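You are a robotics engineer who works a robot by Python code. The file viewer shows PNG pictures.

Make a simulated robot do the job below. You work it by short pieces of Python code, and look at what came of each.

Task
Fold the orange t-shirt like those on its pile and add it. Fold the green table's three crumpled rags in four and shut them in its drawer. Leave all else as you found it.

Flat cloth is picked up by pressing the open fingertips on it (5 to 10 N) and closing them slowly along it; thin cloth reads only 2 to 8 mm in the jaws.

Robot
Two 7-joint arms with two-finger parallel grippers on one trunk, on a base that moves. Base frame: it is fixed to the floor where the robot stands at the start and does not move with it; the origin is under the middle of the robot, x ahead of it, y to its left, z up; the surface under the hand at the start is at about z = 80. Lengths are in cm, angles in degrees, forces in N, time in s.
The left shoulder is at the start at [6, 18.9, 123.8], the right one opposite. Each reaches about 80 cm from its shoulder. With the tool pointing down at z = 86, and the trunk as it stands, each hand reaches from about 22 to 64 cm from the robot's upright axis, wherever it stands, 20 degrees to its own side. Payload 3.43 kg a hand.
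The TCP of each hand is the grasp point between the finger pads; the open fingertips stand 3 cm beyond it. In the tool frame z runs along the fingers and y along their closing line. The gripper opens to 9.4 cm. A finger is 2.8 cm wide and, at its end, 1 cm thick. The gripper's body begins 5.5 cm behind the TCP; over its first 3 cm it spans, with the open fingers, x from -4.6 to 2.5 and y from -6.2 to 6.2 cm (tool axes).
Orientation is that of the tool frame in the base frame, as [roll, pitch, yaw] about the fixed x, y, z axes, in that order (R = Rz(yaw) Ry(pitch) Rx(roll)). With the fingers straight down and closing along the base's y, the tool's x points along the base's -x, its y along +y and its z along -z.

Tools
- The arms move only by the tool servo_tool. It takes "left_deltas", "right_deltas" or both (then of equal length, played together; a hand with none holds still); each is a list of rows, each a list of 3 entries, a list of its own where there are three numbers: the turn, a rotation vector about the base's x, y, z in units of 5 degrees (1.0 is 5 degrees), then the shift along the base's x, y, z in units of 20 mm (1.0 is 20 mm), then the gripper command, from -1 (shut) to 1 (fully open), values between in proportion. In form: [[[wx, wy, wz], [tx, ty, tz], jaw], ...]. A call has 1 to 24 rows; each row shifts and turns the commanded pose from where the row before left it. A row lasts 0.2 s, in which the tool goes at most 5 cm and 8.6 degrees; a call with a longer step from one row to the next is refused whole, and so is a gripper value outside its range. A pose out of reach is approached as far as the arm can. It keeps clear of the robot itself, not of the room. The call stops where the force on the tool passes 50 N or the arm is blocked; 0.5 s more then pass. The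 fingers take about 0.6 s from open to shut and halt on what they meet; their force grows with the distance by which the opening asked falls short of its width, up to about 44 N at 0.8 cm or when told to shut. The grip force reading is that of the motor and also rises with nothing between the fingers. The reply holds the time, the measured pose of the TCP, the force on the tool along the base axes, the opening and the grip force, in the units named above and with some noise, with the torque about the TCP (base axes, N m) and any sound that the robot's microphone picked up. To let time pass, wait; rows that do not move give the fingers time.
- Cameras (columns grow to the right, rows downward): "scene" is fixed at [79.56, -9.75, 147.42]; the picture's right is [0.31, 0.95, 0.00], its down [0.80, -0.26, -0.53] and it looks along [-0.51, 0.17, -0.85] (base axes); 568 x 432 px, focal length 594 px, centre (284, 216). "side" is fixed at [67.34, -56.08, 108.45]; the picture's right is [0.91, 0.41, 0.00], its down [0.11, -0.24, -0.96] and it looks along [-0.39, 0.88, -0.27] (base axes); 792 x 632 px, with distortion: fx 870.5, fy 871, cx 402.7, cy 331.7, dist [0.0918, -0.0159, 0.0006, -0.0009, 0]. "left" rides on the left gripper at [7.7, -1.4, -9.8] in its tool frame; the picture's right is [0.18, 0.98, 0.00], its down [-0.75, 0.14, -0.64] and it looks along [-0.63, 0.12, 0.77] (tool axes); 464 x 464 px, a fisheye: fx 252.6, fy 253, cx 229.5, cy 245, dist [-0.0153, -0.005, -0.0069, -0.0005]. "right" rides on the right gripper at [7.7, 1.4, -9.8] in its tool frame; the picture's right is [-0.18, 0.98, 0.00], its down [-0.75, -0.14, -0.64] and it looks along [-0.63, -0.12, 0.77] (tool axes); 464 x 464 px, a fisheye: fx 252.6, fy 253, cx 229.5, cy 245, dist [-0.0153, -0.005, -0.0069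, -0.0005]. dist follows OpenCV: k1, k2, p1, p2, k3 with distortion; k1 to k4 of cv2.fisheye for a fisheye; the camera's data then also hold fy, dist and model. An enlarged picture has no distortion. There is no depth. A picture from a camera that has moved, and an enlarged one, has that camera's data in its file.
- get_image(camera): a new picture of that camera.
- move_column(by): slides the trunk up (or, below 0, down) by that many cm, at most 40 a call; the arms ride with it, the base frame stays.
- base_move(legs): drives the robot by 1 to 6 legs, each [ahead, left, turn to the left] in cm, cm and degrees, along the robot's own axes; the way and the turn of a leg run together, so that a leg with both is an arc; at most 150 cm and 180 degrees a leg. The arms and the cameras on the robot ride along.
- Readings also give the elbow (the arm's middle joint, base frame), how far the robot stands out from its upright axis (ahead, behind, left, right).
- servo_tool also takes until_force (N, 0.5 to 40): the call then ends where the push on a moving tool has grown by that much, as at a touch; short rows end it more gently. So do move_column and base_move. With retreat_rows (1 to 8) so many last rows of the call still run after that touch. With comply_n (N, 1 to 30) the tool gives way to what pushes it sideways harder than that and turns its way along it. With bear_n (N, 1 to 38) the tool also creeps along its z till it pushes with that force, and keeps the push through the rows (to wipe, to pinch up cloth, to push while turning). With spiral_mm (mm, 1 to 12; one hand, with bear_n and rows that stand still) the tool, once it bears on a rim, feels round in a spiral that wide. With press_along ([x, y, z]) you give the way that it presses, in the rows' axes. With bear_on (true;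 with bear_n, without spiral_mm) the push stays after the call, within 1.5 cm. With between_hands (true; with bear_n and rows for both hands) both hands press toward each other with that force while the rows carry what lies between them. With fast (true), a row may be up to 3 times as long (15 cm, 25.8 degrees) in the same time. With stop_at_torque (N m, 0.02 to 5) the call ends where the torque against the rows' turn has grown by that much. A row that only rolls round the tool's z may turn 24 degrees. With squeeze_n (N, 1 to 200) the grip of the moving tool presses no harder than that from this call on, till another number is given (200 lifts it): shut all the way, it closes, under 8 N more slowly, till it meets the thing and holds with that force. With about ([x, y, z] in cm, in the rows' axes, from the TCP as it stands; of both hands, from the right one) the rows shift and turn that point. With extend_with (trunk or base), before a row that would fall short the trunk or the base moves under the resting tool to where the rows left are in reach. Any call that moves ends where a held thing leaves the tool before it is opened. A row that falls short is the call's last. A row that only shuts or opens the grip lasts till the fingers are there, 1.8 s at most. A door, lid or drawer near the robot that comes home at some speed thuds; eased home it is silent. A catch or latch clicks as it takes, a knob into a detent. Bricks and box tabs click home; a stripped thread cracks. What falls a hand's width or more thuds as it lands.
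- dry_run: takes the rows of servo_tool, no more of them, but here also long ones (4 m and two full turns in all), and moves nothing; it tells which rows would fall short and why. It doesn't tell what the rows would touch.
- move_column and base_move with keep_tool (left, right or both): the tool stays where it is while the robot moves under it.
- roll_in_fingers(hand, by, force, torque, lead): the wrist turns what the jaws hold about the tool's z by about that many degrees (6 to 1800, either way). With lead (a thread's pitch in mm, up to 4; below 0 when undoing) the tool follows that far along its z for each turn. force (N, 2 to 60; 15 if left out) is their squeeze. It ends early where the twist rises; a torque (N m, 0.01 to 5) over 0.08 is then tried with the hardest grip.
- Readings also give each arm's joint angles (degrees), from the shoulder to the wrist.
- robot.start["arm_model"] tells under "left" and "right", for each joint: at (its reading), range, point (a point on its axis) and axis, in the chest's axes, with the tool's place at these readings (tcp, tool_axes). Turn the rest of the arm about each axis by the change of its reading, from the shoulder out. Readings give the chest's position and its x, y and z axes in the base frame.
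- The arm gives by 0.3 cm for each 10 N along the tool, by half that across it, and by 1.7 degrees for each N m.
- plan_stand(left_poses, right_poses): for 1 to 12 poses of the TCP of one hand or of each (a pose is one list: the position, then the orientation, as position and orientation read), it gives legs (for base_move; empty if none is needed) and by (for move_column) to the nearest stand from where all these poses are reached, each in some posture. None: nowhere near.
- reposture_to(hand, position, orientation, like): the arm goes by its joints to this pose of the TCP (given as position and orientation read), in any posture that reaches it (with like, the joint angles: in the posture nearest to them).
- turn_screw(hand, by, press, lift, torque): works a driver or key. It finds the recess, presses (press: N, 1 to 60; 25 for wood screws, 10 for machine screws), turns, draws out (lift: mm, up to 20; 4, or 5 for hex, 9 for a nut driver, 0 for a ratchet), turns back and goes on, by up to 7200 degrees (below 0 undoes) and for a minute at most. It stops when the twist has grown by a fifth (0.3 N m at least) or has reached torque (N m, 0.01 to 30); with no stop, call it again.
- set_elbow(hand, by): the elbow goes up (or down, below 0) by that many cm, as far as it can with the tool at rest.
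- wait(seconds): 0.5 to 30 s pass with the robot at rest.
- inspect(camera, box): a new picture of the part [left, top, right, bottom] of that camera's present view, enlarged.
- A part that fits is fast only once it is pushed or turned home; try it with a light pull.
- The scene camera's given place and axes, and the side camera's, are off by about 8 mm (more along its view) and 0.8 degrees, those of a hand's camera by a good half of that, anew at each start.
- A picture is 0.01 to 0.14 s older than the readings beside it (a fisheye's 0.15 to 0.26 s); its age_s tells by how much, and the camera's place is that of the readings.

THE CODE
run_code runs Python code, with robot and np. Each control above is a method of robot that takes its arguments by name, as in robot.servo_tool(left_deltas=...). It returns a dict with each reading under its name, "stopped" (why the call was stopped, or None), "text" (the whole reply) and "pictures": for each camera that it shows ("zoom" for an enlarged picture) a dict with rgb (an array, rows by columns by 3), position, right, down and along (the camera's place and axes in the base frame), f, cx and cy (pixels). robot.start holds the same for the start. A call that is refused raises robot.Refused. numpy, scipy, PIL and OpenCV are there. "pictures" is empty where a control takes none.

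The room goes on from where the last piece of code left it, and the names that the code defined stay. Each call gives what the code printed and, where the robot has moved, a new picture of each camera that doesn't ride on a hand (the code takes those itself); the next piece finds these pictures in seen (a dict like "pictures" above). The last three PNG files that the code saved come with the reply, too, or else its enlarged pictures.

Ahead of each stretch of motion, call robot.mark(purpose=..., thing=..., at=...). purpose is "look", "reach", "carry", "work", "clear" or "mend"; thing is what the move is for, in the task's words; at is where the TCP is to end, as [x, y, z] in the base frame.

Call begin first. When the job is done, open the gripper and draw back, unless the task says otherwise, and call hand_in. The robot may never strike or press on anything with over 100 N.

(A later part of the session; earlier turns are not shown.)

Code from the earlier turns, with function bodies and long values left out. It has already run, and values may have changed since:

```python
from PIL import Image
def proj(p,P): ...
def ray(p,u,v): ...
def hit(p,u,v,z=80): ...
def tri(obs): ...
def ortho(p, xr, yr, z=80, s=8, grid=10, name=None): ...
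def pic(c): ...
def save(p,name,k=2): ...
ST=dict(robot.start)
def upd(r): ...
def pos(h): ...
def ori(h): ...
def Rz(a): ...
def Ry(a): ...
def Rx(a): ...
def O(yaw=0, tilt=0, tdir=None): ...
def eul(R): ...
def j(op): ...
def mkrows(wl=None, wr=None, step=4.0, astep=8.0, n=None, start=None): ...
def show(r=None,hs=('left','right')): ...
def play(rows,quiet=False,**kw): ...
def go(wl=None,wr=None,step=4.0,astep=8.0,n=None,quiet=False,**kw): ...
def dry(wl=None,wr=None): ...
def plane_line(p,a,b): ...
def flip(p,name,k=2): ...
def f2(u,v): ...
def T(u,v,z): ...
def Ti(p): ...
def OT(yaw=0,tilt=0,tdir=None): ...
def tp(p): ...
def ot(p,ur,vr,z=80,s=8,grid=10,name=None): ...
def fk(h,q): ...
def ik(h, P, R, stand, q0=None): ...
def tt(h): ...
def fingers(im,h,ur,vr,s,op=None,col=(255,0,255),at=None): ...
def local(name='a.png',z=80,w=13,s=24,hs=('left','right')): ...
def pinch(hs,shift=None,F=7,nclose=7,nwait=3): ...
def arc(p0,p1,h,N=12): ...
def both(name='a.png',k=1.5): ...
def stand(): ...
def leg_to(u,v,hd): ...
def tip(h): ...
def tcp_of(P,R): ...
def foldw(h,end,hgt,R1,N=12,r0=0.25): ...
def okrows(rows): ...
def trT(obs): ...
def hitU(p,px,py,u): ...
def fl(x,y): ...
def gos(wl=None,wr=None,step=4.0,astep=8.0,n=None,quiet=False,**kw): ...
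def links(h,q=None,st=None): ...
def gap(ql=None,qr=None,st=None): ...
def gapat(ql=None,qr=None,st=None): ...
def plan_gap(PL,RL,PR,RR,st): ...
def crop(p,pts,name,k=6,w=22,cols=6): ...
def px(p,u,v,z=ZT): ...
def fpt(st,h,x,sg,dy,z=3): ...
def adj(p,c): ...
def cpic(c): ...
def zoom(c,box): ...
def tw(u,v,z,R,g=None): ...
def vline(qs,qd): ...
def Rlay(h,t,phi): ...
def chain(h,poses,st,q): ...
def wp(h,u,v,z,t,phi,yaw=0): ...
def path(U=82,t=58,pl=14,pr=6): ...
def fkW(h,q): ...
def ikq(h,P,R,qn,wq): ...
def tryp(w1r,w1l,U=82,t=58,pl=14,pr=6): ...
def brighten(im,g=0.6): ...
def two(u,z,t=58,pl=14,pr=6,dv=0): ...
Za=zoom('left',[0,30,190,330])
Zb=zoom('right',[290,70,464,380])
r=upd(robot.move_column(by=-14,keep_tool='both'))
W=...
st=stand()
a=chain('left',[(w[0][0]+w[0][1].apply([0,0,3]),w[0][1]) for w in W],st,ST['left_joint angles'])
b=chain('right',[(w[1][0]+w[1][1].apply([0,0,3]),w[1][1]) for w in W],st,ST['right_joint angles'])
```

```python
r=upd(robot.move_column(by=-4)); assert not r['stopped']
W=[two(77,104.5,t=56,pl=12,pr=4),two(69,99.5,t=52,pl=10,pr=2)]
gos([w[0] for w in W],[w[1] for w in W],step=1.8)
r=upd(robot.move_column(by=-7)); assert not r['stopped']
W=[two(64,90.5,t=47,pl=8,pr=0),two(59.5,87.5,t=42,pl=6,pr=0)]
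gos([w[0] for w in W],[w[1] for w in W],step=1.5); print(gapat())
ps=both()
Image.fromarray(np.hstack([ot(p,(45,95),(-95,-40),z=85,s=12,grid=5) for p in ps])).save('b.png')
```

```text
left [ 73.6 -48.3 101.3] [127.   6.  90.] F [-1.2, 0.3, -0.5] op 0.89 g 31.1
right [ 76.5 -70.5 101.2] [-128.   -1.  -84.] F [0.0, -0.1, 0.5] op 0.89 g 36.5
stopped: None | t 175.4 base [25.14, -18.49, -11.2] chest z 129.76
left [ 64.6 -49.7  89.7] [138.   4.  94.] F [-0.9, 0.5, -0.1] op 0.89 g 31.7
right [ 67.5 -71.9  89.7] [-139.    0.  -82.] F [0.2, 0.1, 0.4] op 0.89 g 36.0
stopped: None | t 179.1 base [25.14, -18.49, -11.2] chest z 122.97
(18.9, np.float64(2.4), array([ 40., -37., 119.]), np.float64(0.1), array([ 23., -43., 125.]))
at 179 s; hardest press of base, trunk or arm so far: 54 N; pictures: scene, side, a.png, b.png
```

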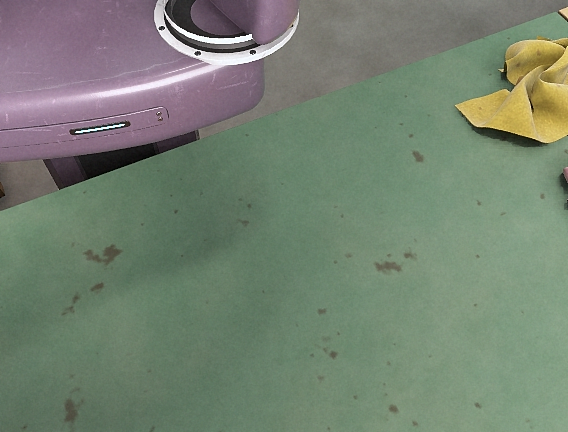

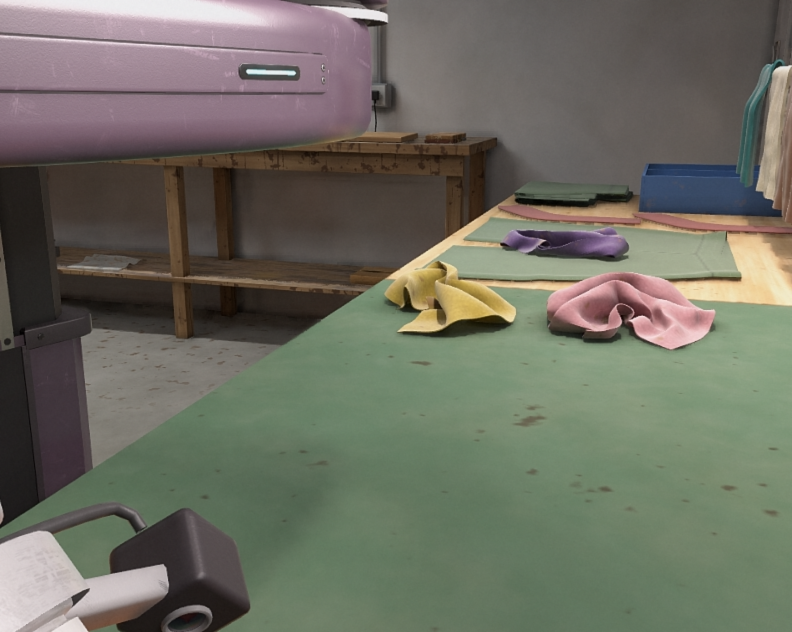

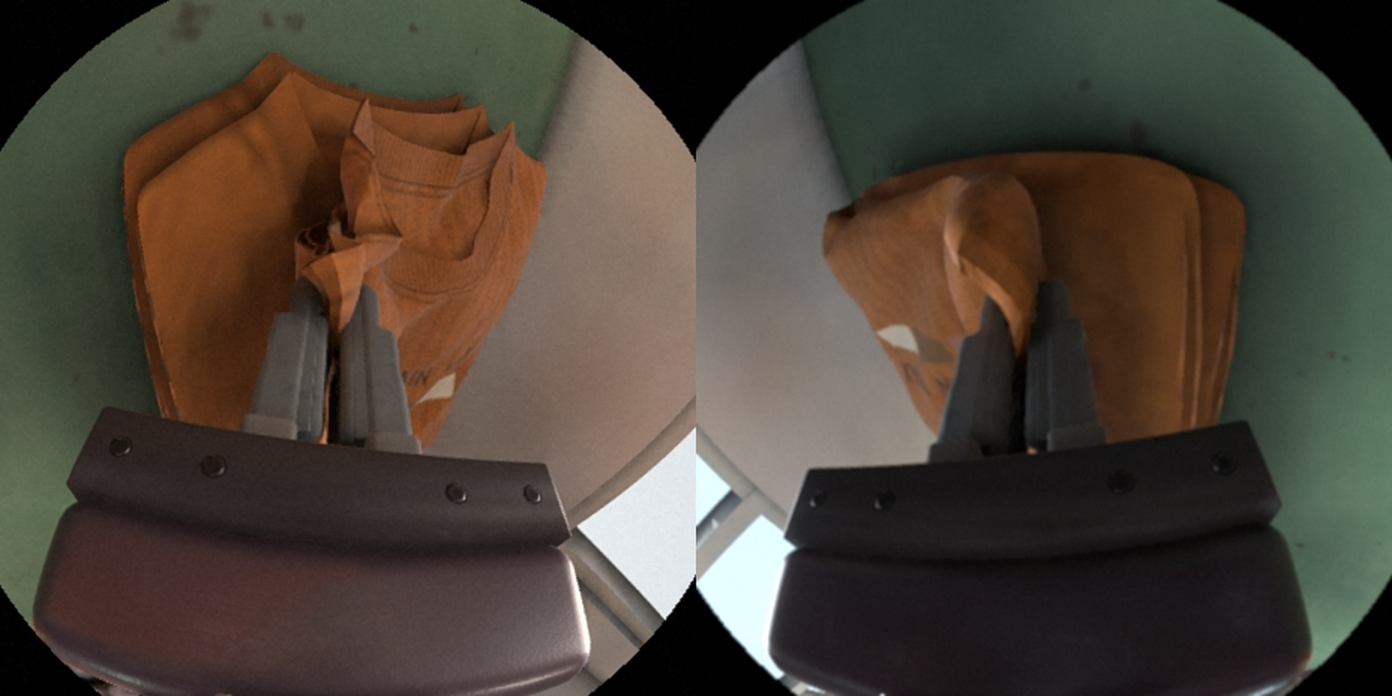

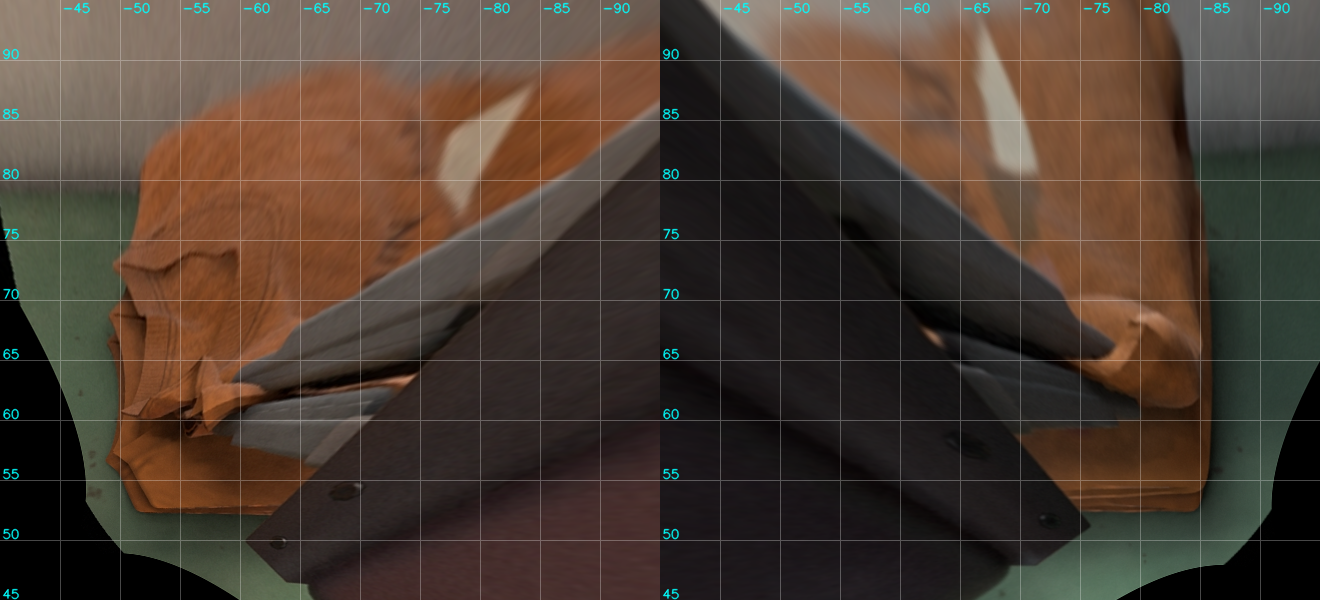

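```python
W=[two(57.8,86.6,t=42,pl=5,pr=0,dv=-0.3),two(56.3,85.6,t=42,pl=5,pr=0,dv=-0.5)]
gos([w[0] for w in W],[w[1] for w in W],step=1.0); print(gapat())
a=zoom('left',[60,20,400,330]); b=zoom('right',[60,60,400,330])
Image.fromarray(np.hstack([brighten(a['rgb'],.8),brighten(b['rgb'],.8)])).resize((1600,800),Image.LANCZOS).save('a.png')
```

```text
left [ 61.5 -50.7  87.9] [138.   4.  94.] F [0.5, 0.9, 3.1] op 0.89 g 32.2
right [ 64.4 -72.7  88. ] [-137.   -0.  -82.] F [2.6, 0.2, 4.6] op 0.93 g 38.1
stopped: None | t 180.8 base [25.14, -18.49, -11.2] chest z 123.0
(17.3, np.float64(2.4), array([ 38., -38., 117.]), np.float64(0.0), array([ 22., -41., 123.]))
at 181 s; hardest press of base, trunk or arm so far: 54 N; pictures: scene, side, a.png
```

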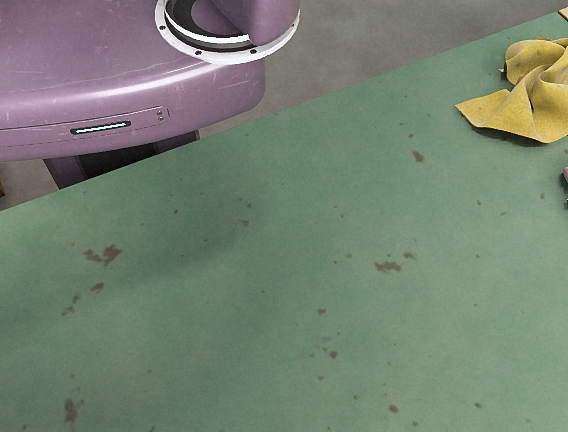

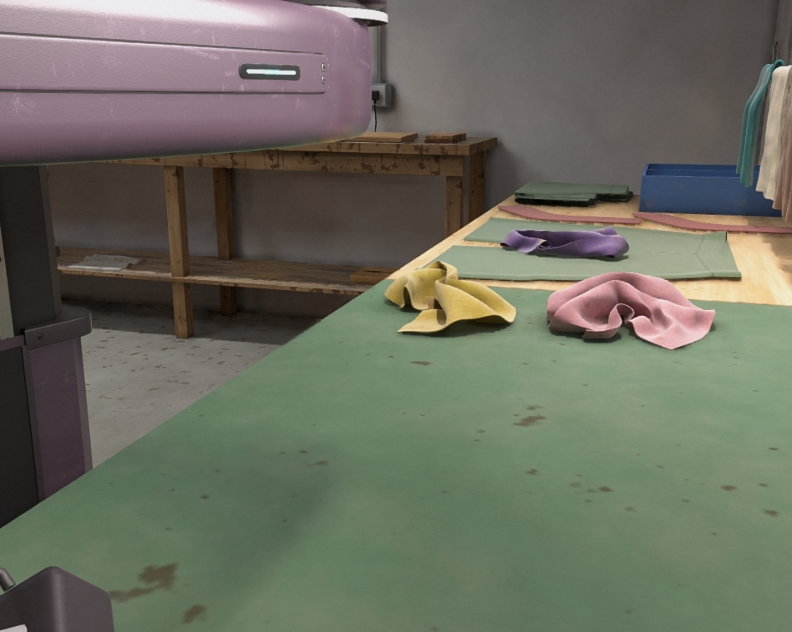

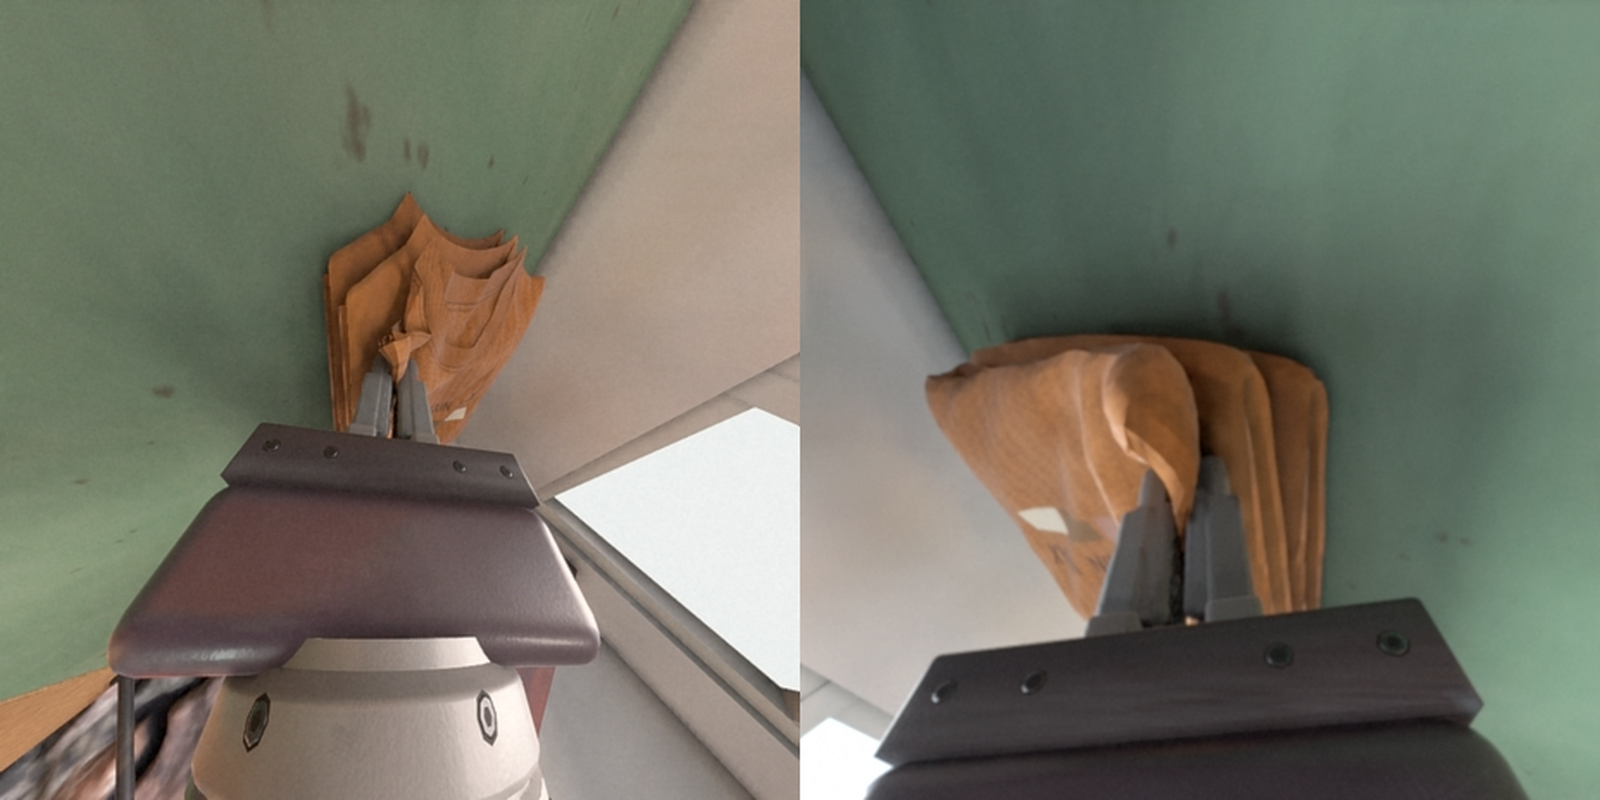

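```python
robot.mark(purpose='clear',thing='the folded t-shirt on its pile',at=T(58,-52,106).tolist())
def two2(u,z,g,t=42,pl=5,pr=0,dv=-0.5):
    a,b=two(u,z,t,pl,pr,dv); return a+(g,),b+(g,)
W=[two2(56.6,86.6,j(2.8)),two2(54,89.3,j(3.4),t=38),two2(54,95,j(3.4),t=28,pl=8,dv=1)]
wl=[w[0] for w in W]+[(T(60,-46,104),OT(-90,15,-30),j(5))]; wr=[w[1] for w in W]+[(T(60,-76,104),OT(90,15,-20),j(5))]
gos(wl,wr,n=[4,3,3,4]); print(gapat())
ps=both()
Image.fromarray(np.hstack([ot(p,(45,95),(-95,-40),z=86,s=12,grid=5) for p in ps])).save('b.png')
```

```text
left [ 65.4 -37.9 103.9] [167.   8.  96.] F [-1.1, 0.3, 0.0] op 4.96 g 0.0
right [ 69.2 -67.5 103.7] [-165.   -4.  -83.] F [-0.1, -0.3, 0.0] op 5.0 g 0.0
stopped: None | t 185.9 base [25.14, -18.49, -11.2] chest z 122.93
(25.3, np.float64(3.2), array([ 50., -35., 133.]), np.float64(1.2), array([ 31., -51., 137.]))
at 186 s; hardest press of base, trunk or arm so far: 54 N; pictures: scene, side, a.png, b.png
```

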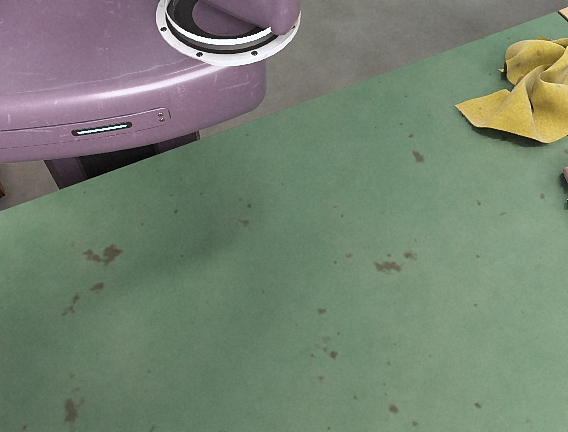

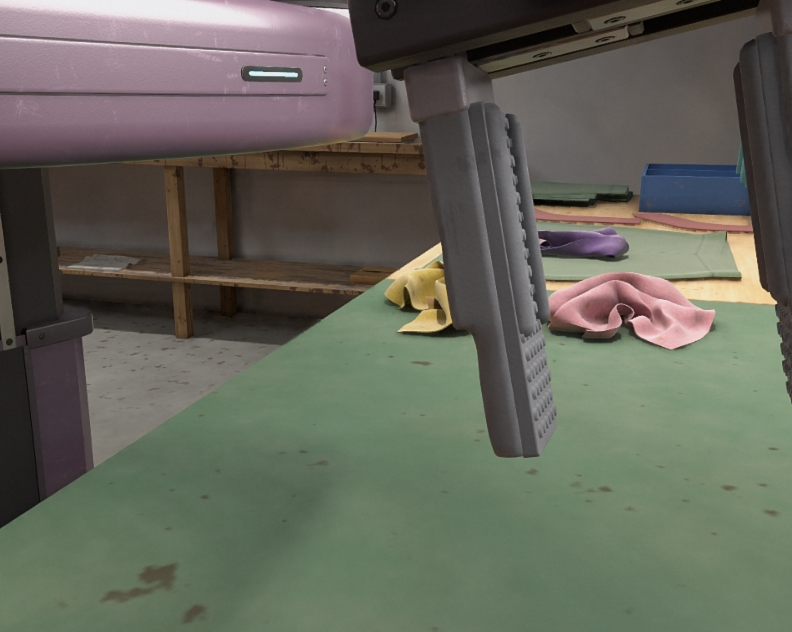

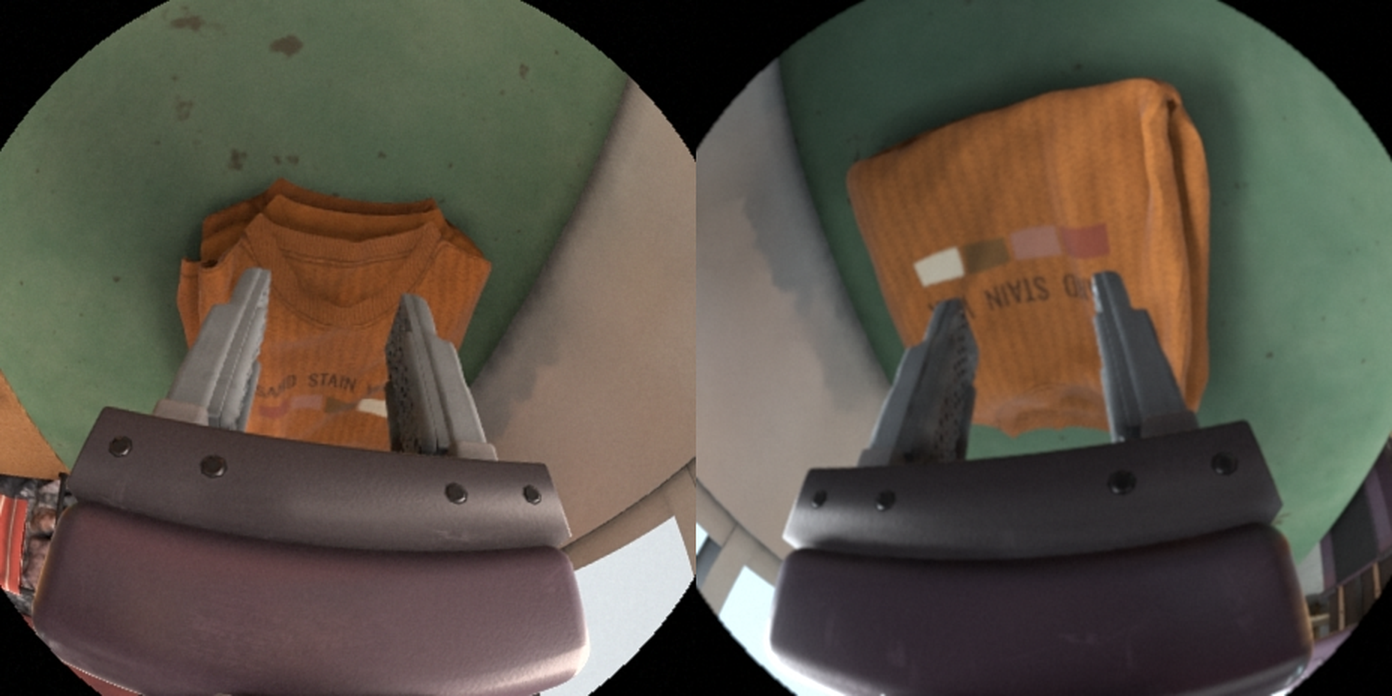

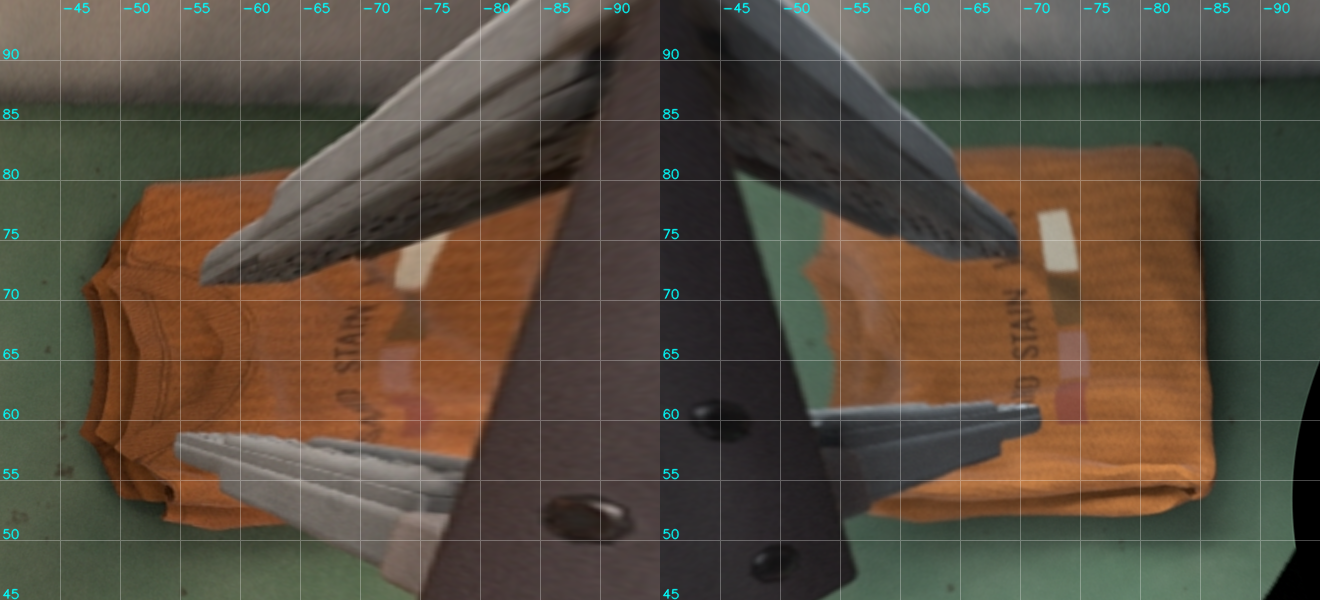

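```python
a=zoom('left',[100,105,345,300]); b=zoom('right',[90,40,350,300])
Image.fromarray(np.hstack([brighten(a['rgb'],.8),brighten(b['rgb'],.8)])).resize((1856,928),Image.LANCZOS).save('a.png')
Pa,Pb=a,b
Image.fromarray(np.vstack([np.hstack([ot(p,(48,88),(-92,-44),z=z,s=13,grid=5) for p in (a,b)]) for z in(87,)])).save('b.png')
```

```text
at 186 s; hardest press of base, trunk or arm so far: 54 N; pictures: a.png, b.png
```

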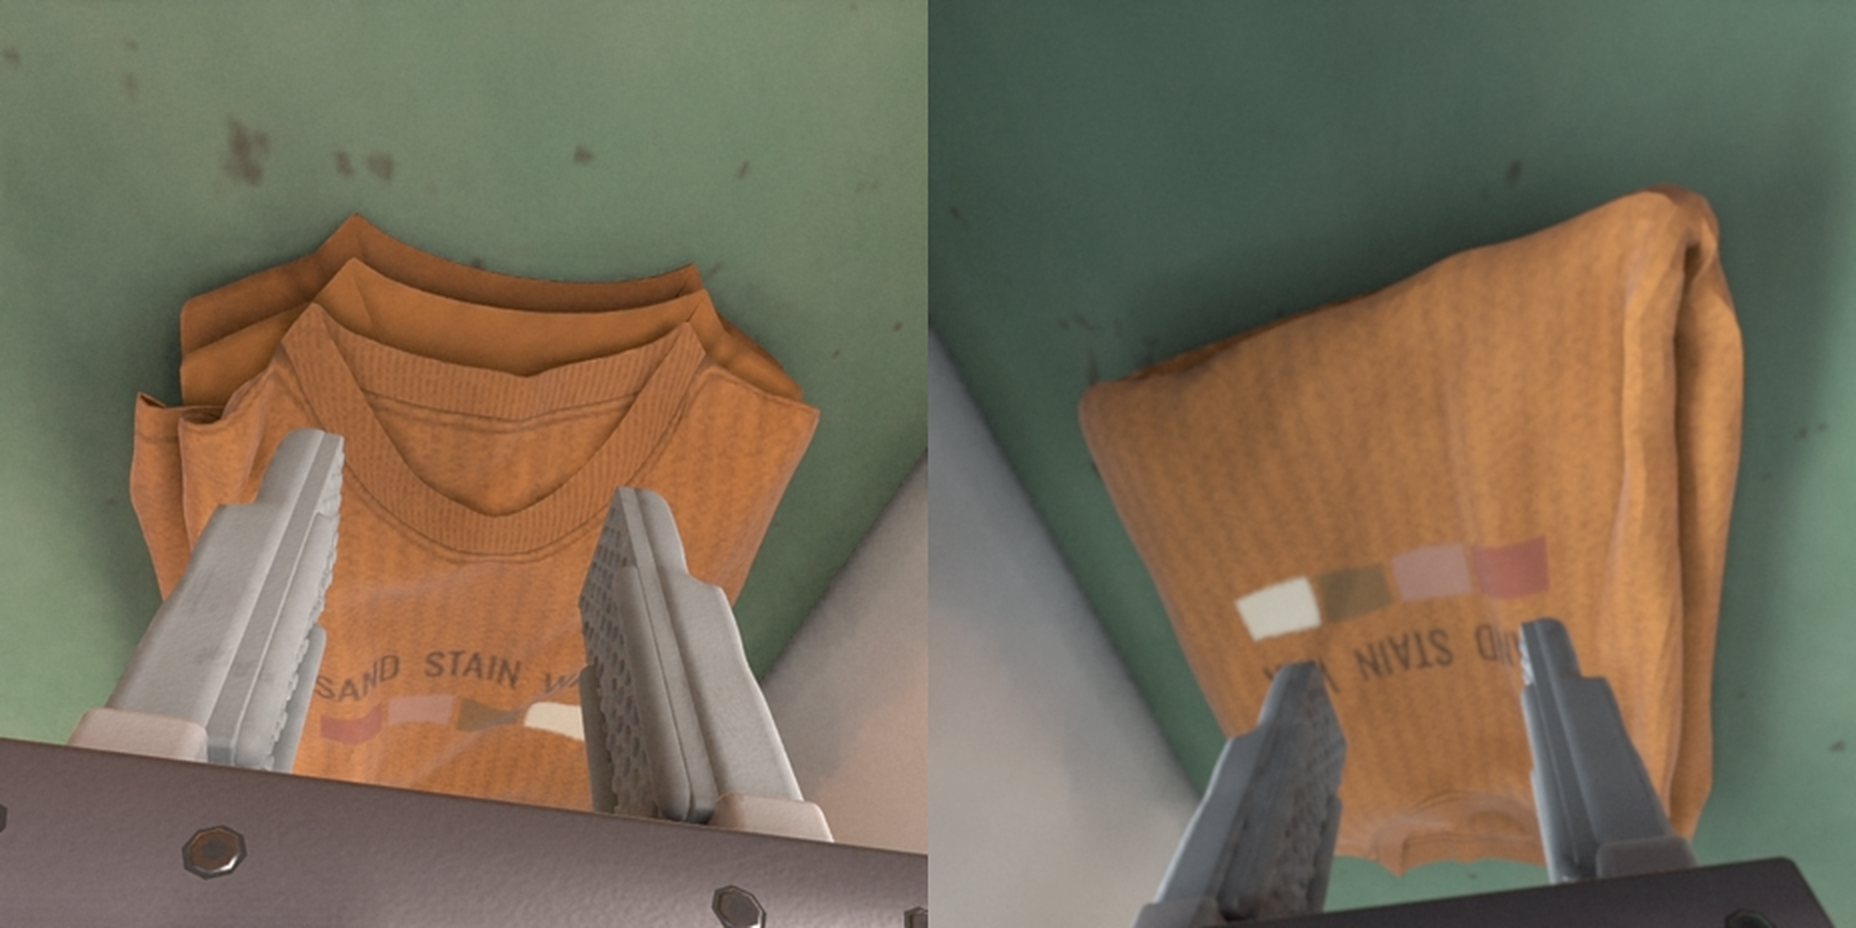

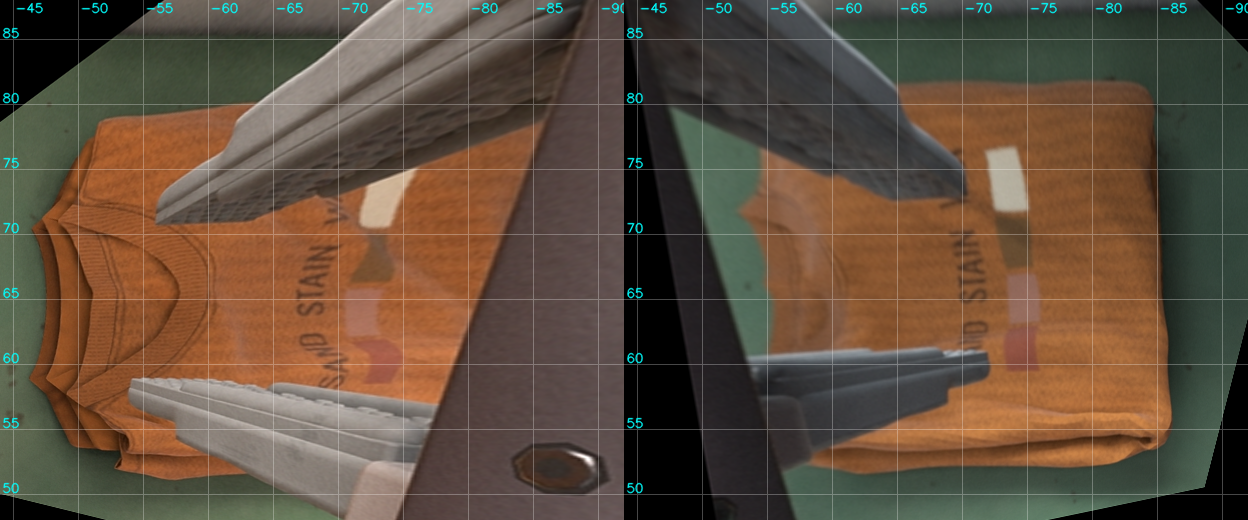

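```python
robot.mark(purpose='reach',thing='the crumpled rags',at=T(40,42,104).tolist())
r=upd(robot.base_move(legs=[leg_to(8,14,0)])); assert not r['stopped']; print(stand(),tt('left'),tt('right'))
gos([(T(46,25,106),OT(-45,8,0),j(5)),(T(42,44,106),OT(0,0),j(9.4))],[(T(54,-10,105),OT(45,8,0),j(5)),(T(44,6,104),OT(20,0),j(9.4))],step=4.5); print(gapat())
ps=both()
Image.fromarray(np.hstack([ot(p,(15,80),(15,70),z=82,s=12,grid=5) for p in ps])).save('b.png')
```

```text
[ 8.36629251e+00  1.42095443e+01 -1.00000000e-01  1.22900000e+02] [ 51.23673028   2.74575501 103.96      ] [ 60.75707697 -25.60948258 103.84      ]
right hand would fall short: row 2, 3, 4, 5, 6, 7, 8, 9, 10, 11, 12, 13, 14, 15 (row 2: joint 5 at its end (1 is at the shoulder); short by 1.8 cm and 7.0 degrees; no clear posture reaches the last pose from here; it does with the base 10.0 cm ahead and 0.0 to the left; it does with the tool turned by [29.0, -9.0, 0.0] degrees about the base axes; with extend_with the robot looks for a place from which the rows are in reach)
Traceback (most recent call last):
  File "code83", line 4, in <module>
    gos([(T(46,25,106),OT(-45,8,0),j(5)),(T(42,44,106),OT(0,0),j(9.4))],[(T(54,-10,105),OT(45,8,0),j(5)),(T(44,6,104),OT(20,0),j(9.4))],step=4.5); print(gapat())
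    ~~~^^^^^^^^^^^^^^^^^^^^^^^^^^^^^^^^^^^^^^^^^^^^^^^^^^^^^^^^^^^^^^^^^^^^^^^^^^^^^^^^^^^^^^^^^^^^^^^^^^^^^^^^^^^^^^^^^^^^^^^^^^^^^^^^^^^^^^^^^^
  File "code42", line 5, in gos
    if not okrows(rows): raise RuntimeError('out of reach; not moved')
                         ^^^^^^^^^^^^^^^^^^^^^^^^^^^^^^^^^^^^^^^^^^^^^
RuntimeError: out of reach; not moved
at 189 s; hardest press of base, trunk or arm so far: 54 N; pictures: scene, side
```

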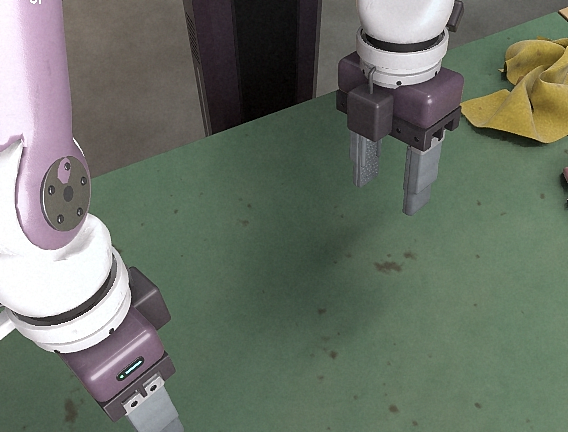

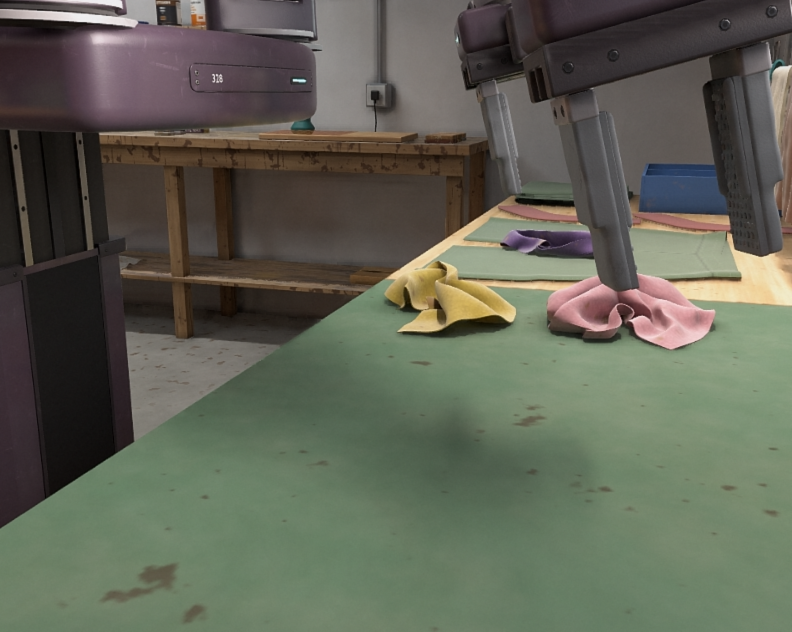

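```python
print(ST['left_joint angles'],ST['right_joint angles'])
gos([(T(46,25,106),OT(-45,4,0),j(7)),(T(42,44,106),OT(0,0),j(9.4))],step=4.5)
P=T(46,-4,103); R=OT(30); e,q=ik('right',P,R,stand()); print(e,q)
r=upd(robot.reposture_to(hand='right',position=P.tolist(),orientation=eul(R),like=q.tolist())); show(r); print(ST['left_joint angles'],ST['right_joint angles'])
ps=both()
Image.fromarray(np.hstack([ot(p,(15,80),(15,70),z=82,s=12,grid=5) for p in ps])).save('b.png')
```

```text
[-42.4, 16.6, 55.2, 61.4, -13.4, 34.5, -18.9] [27.0, 35.2, 24.5, 76.8, -164.8, -30.5, 31.9]
left [ 36.   49.  105.9] [ 180.   -0. -172.] F [-0.8, 0.0, 0.1] op 9.36 g 0.1
stopped: None | t 192.3 base [6.44, 15.17, 7.4] chest z 123.11
0.0 [ -1.  19.  25. 114.  -0.  22. -29.]
left [ 36.   49.1 105.9] [ 180.   -0. -172.] F [-1.0, -0.1, -0.3] op 9.36 g 0.1
right [ 46.2   2.2 103. ] [-180.   -0. -143.] F [0.0, -0.3, -0.1] op 5.0 g 0.1
stopped: None | t 195.6 base [6.44, 15.17, 7.4] chest z 123.24
[21.9, -9.8, 58.8, 96.4, -0.4, 34.6, -21.5] [-2.1, 17.7, 26.4, 114.2, -0.4, 21.8, -27.5]
at 196 s; hardest press of base, trunk or arm so far: 54 N; pictures: scene, side, a.png, b.png
```

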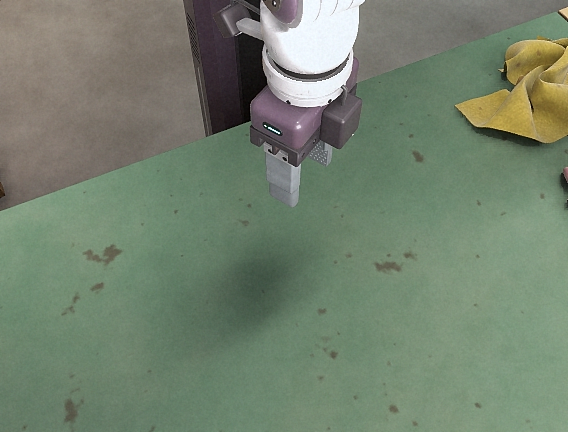

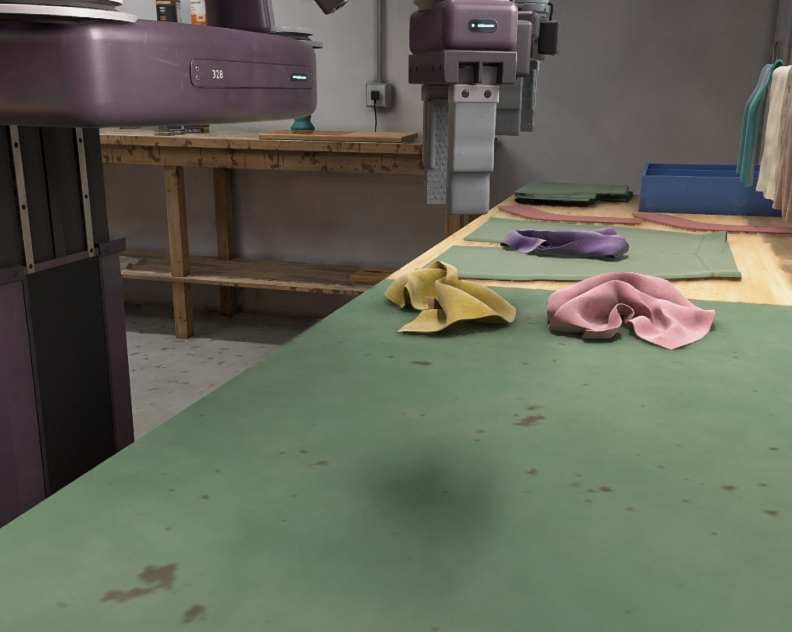

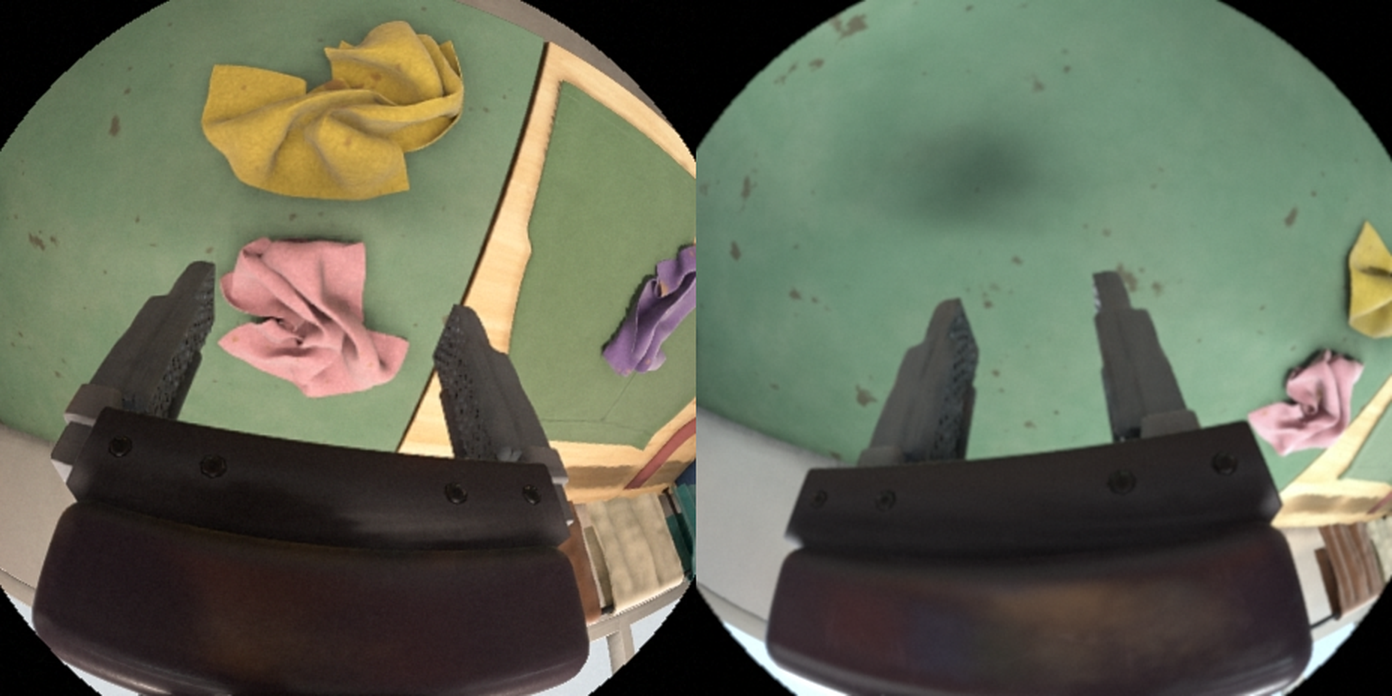

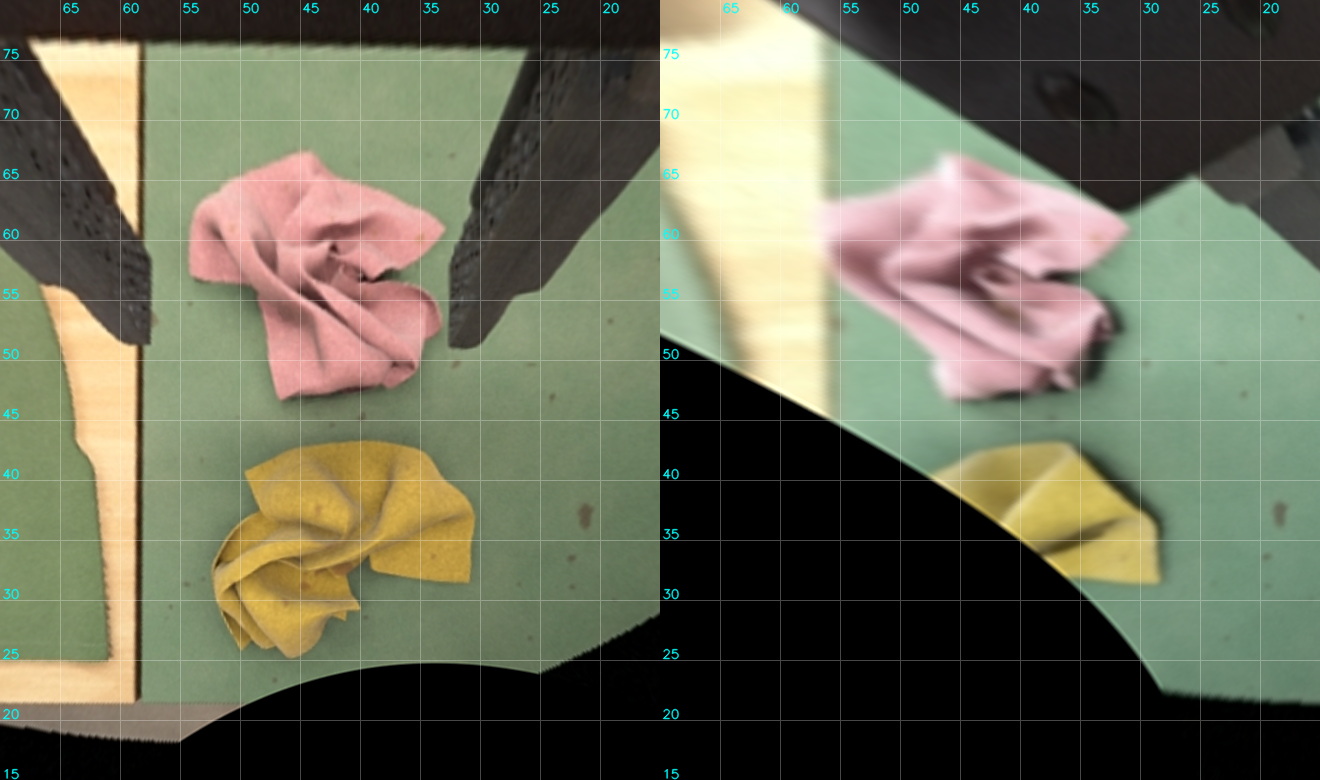

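```python
ps=cpic('scene'); pd=cpic('side'); save(ps,'a.png',2); save(pd,'b.png',1.5); pl,pr=both('c.png')
print(stand(),tt('left'),tt('right'))
```

```text
[ 8.36498724e+00  1.41996299e+01 -1.00000000e-01  1.23240000e+02] [ 42.10346157  44.00082867 105.9       ] [ 46.03972745  -3.86243397 103.        ]
at 196 s; hardest press of base, trunk or arm so far: 54 N; pictures: a.png, b.png, c.png
```

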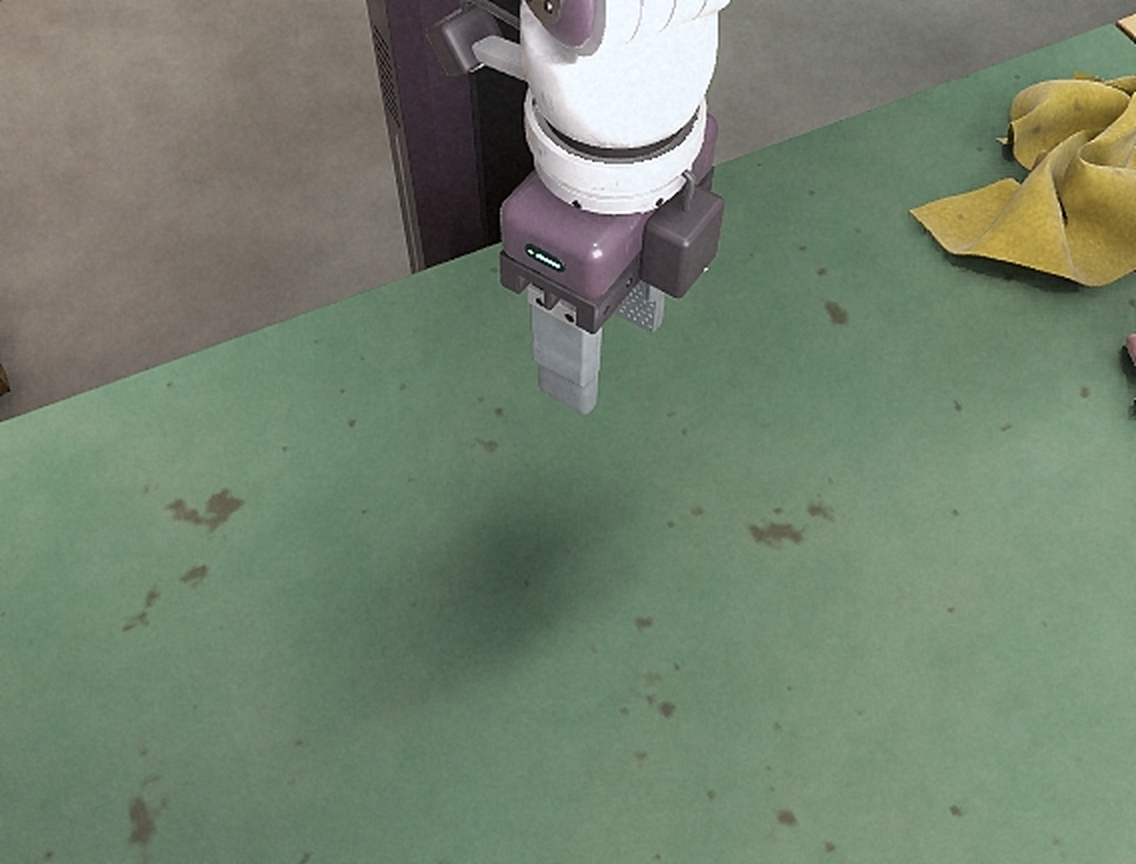

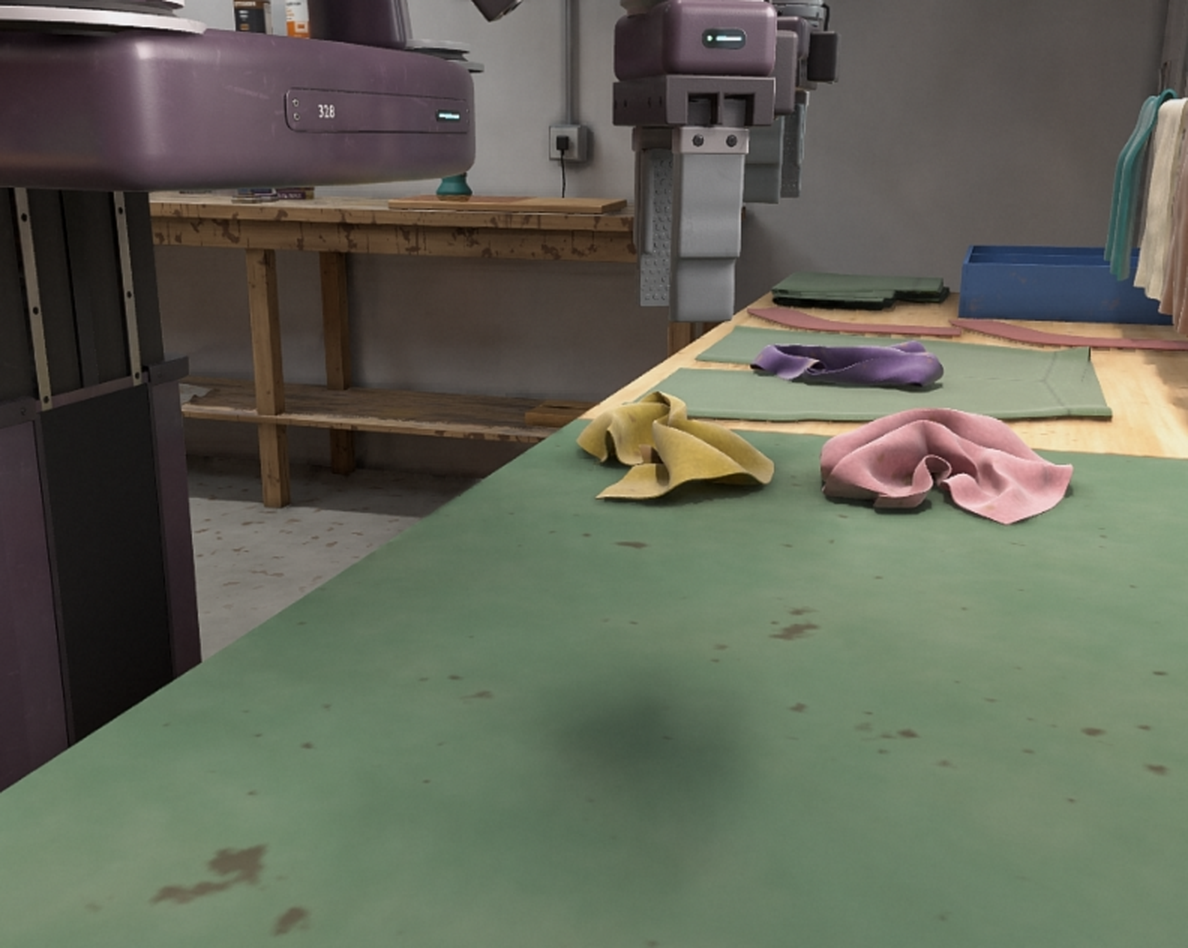

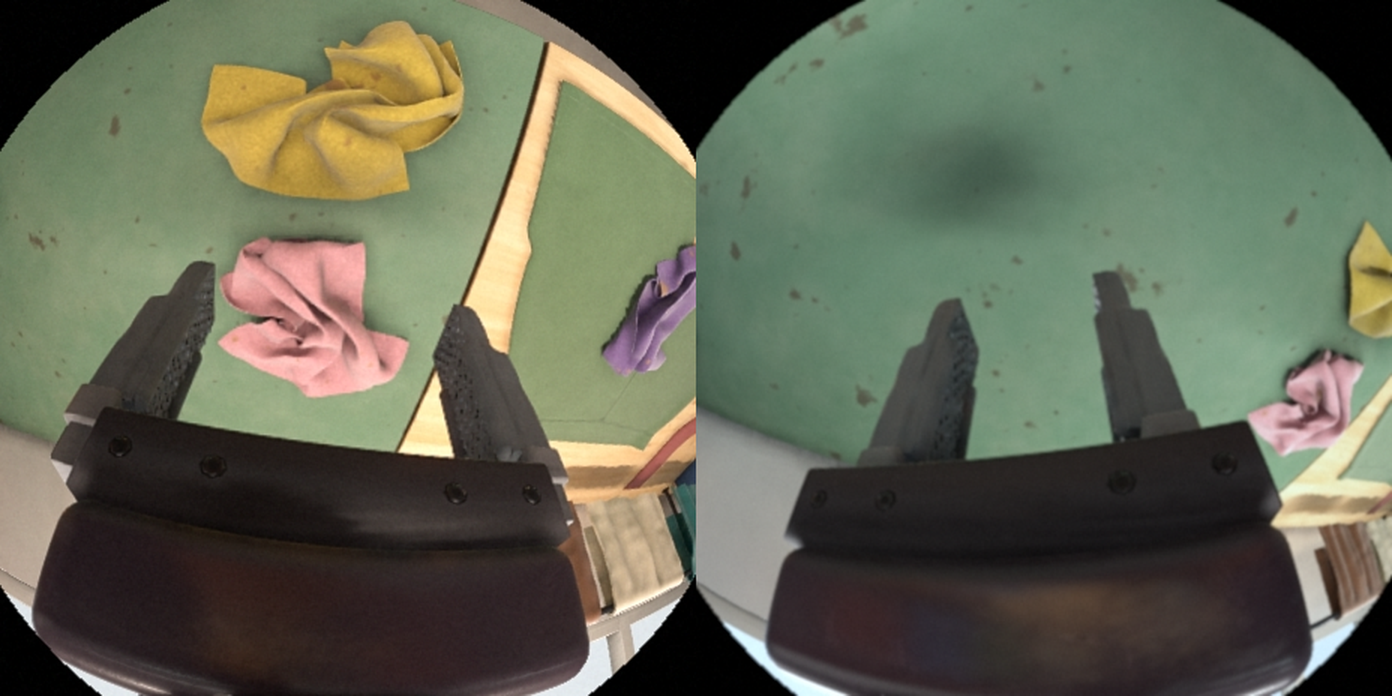

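```python
ims=[ot(p,(0,100),(-100,110),z=80.15,s=5,grid=10) for p in (pl,pr)]
Image.fromarray(np.vstack(ims)).save('a.png')
ims=[ot(p,(0,100),(-100,110),z=80.15,s=5,grid=10) for p in (ps,pd)]
Image.fromarray(np.vstack(ims)).save('b.png')
print(robot.start.keys())
st=robot.start['pictures']
print(st.keys())
Image.fromarray(np.hstack([st['left']['rgb'],st['right']['rgb']])).resize((1392,696),Image.LANCZOS).save('c.png')
```

```text
dict_keys(['stopped', 'text', 'time', 'left_position', 'left_orientation', 'left_ft_force', 'left_torque', 'left_opening', 'left_grasp_force', 'left_joint angles', 'left_elbow', 'right_position', 'right_orientation', 'right_ft_force', 'right_torque', 'right_opening', 'right_grasp_force', 'right_joint angles', 'right_elbow', 'trunk travel left (down, up)', 'robot x, y, heading', 'stands out', 'chest position', 'chest axes', 'pictures', 'arm_model'])
dict_keys(['scene', 'right', 'left', 'side'])
at 196 s; hardest press of base, trunk or arm so far: 54 N; pictures: a.png, b.png, c.png
```

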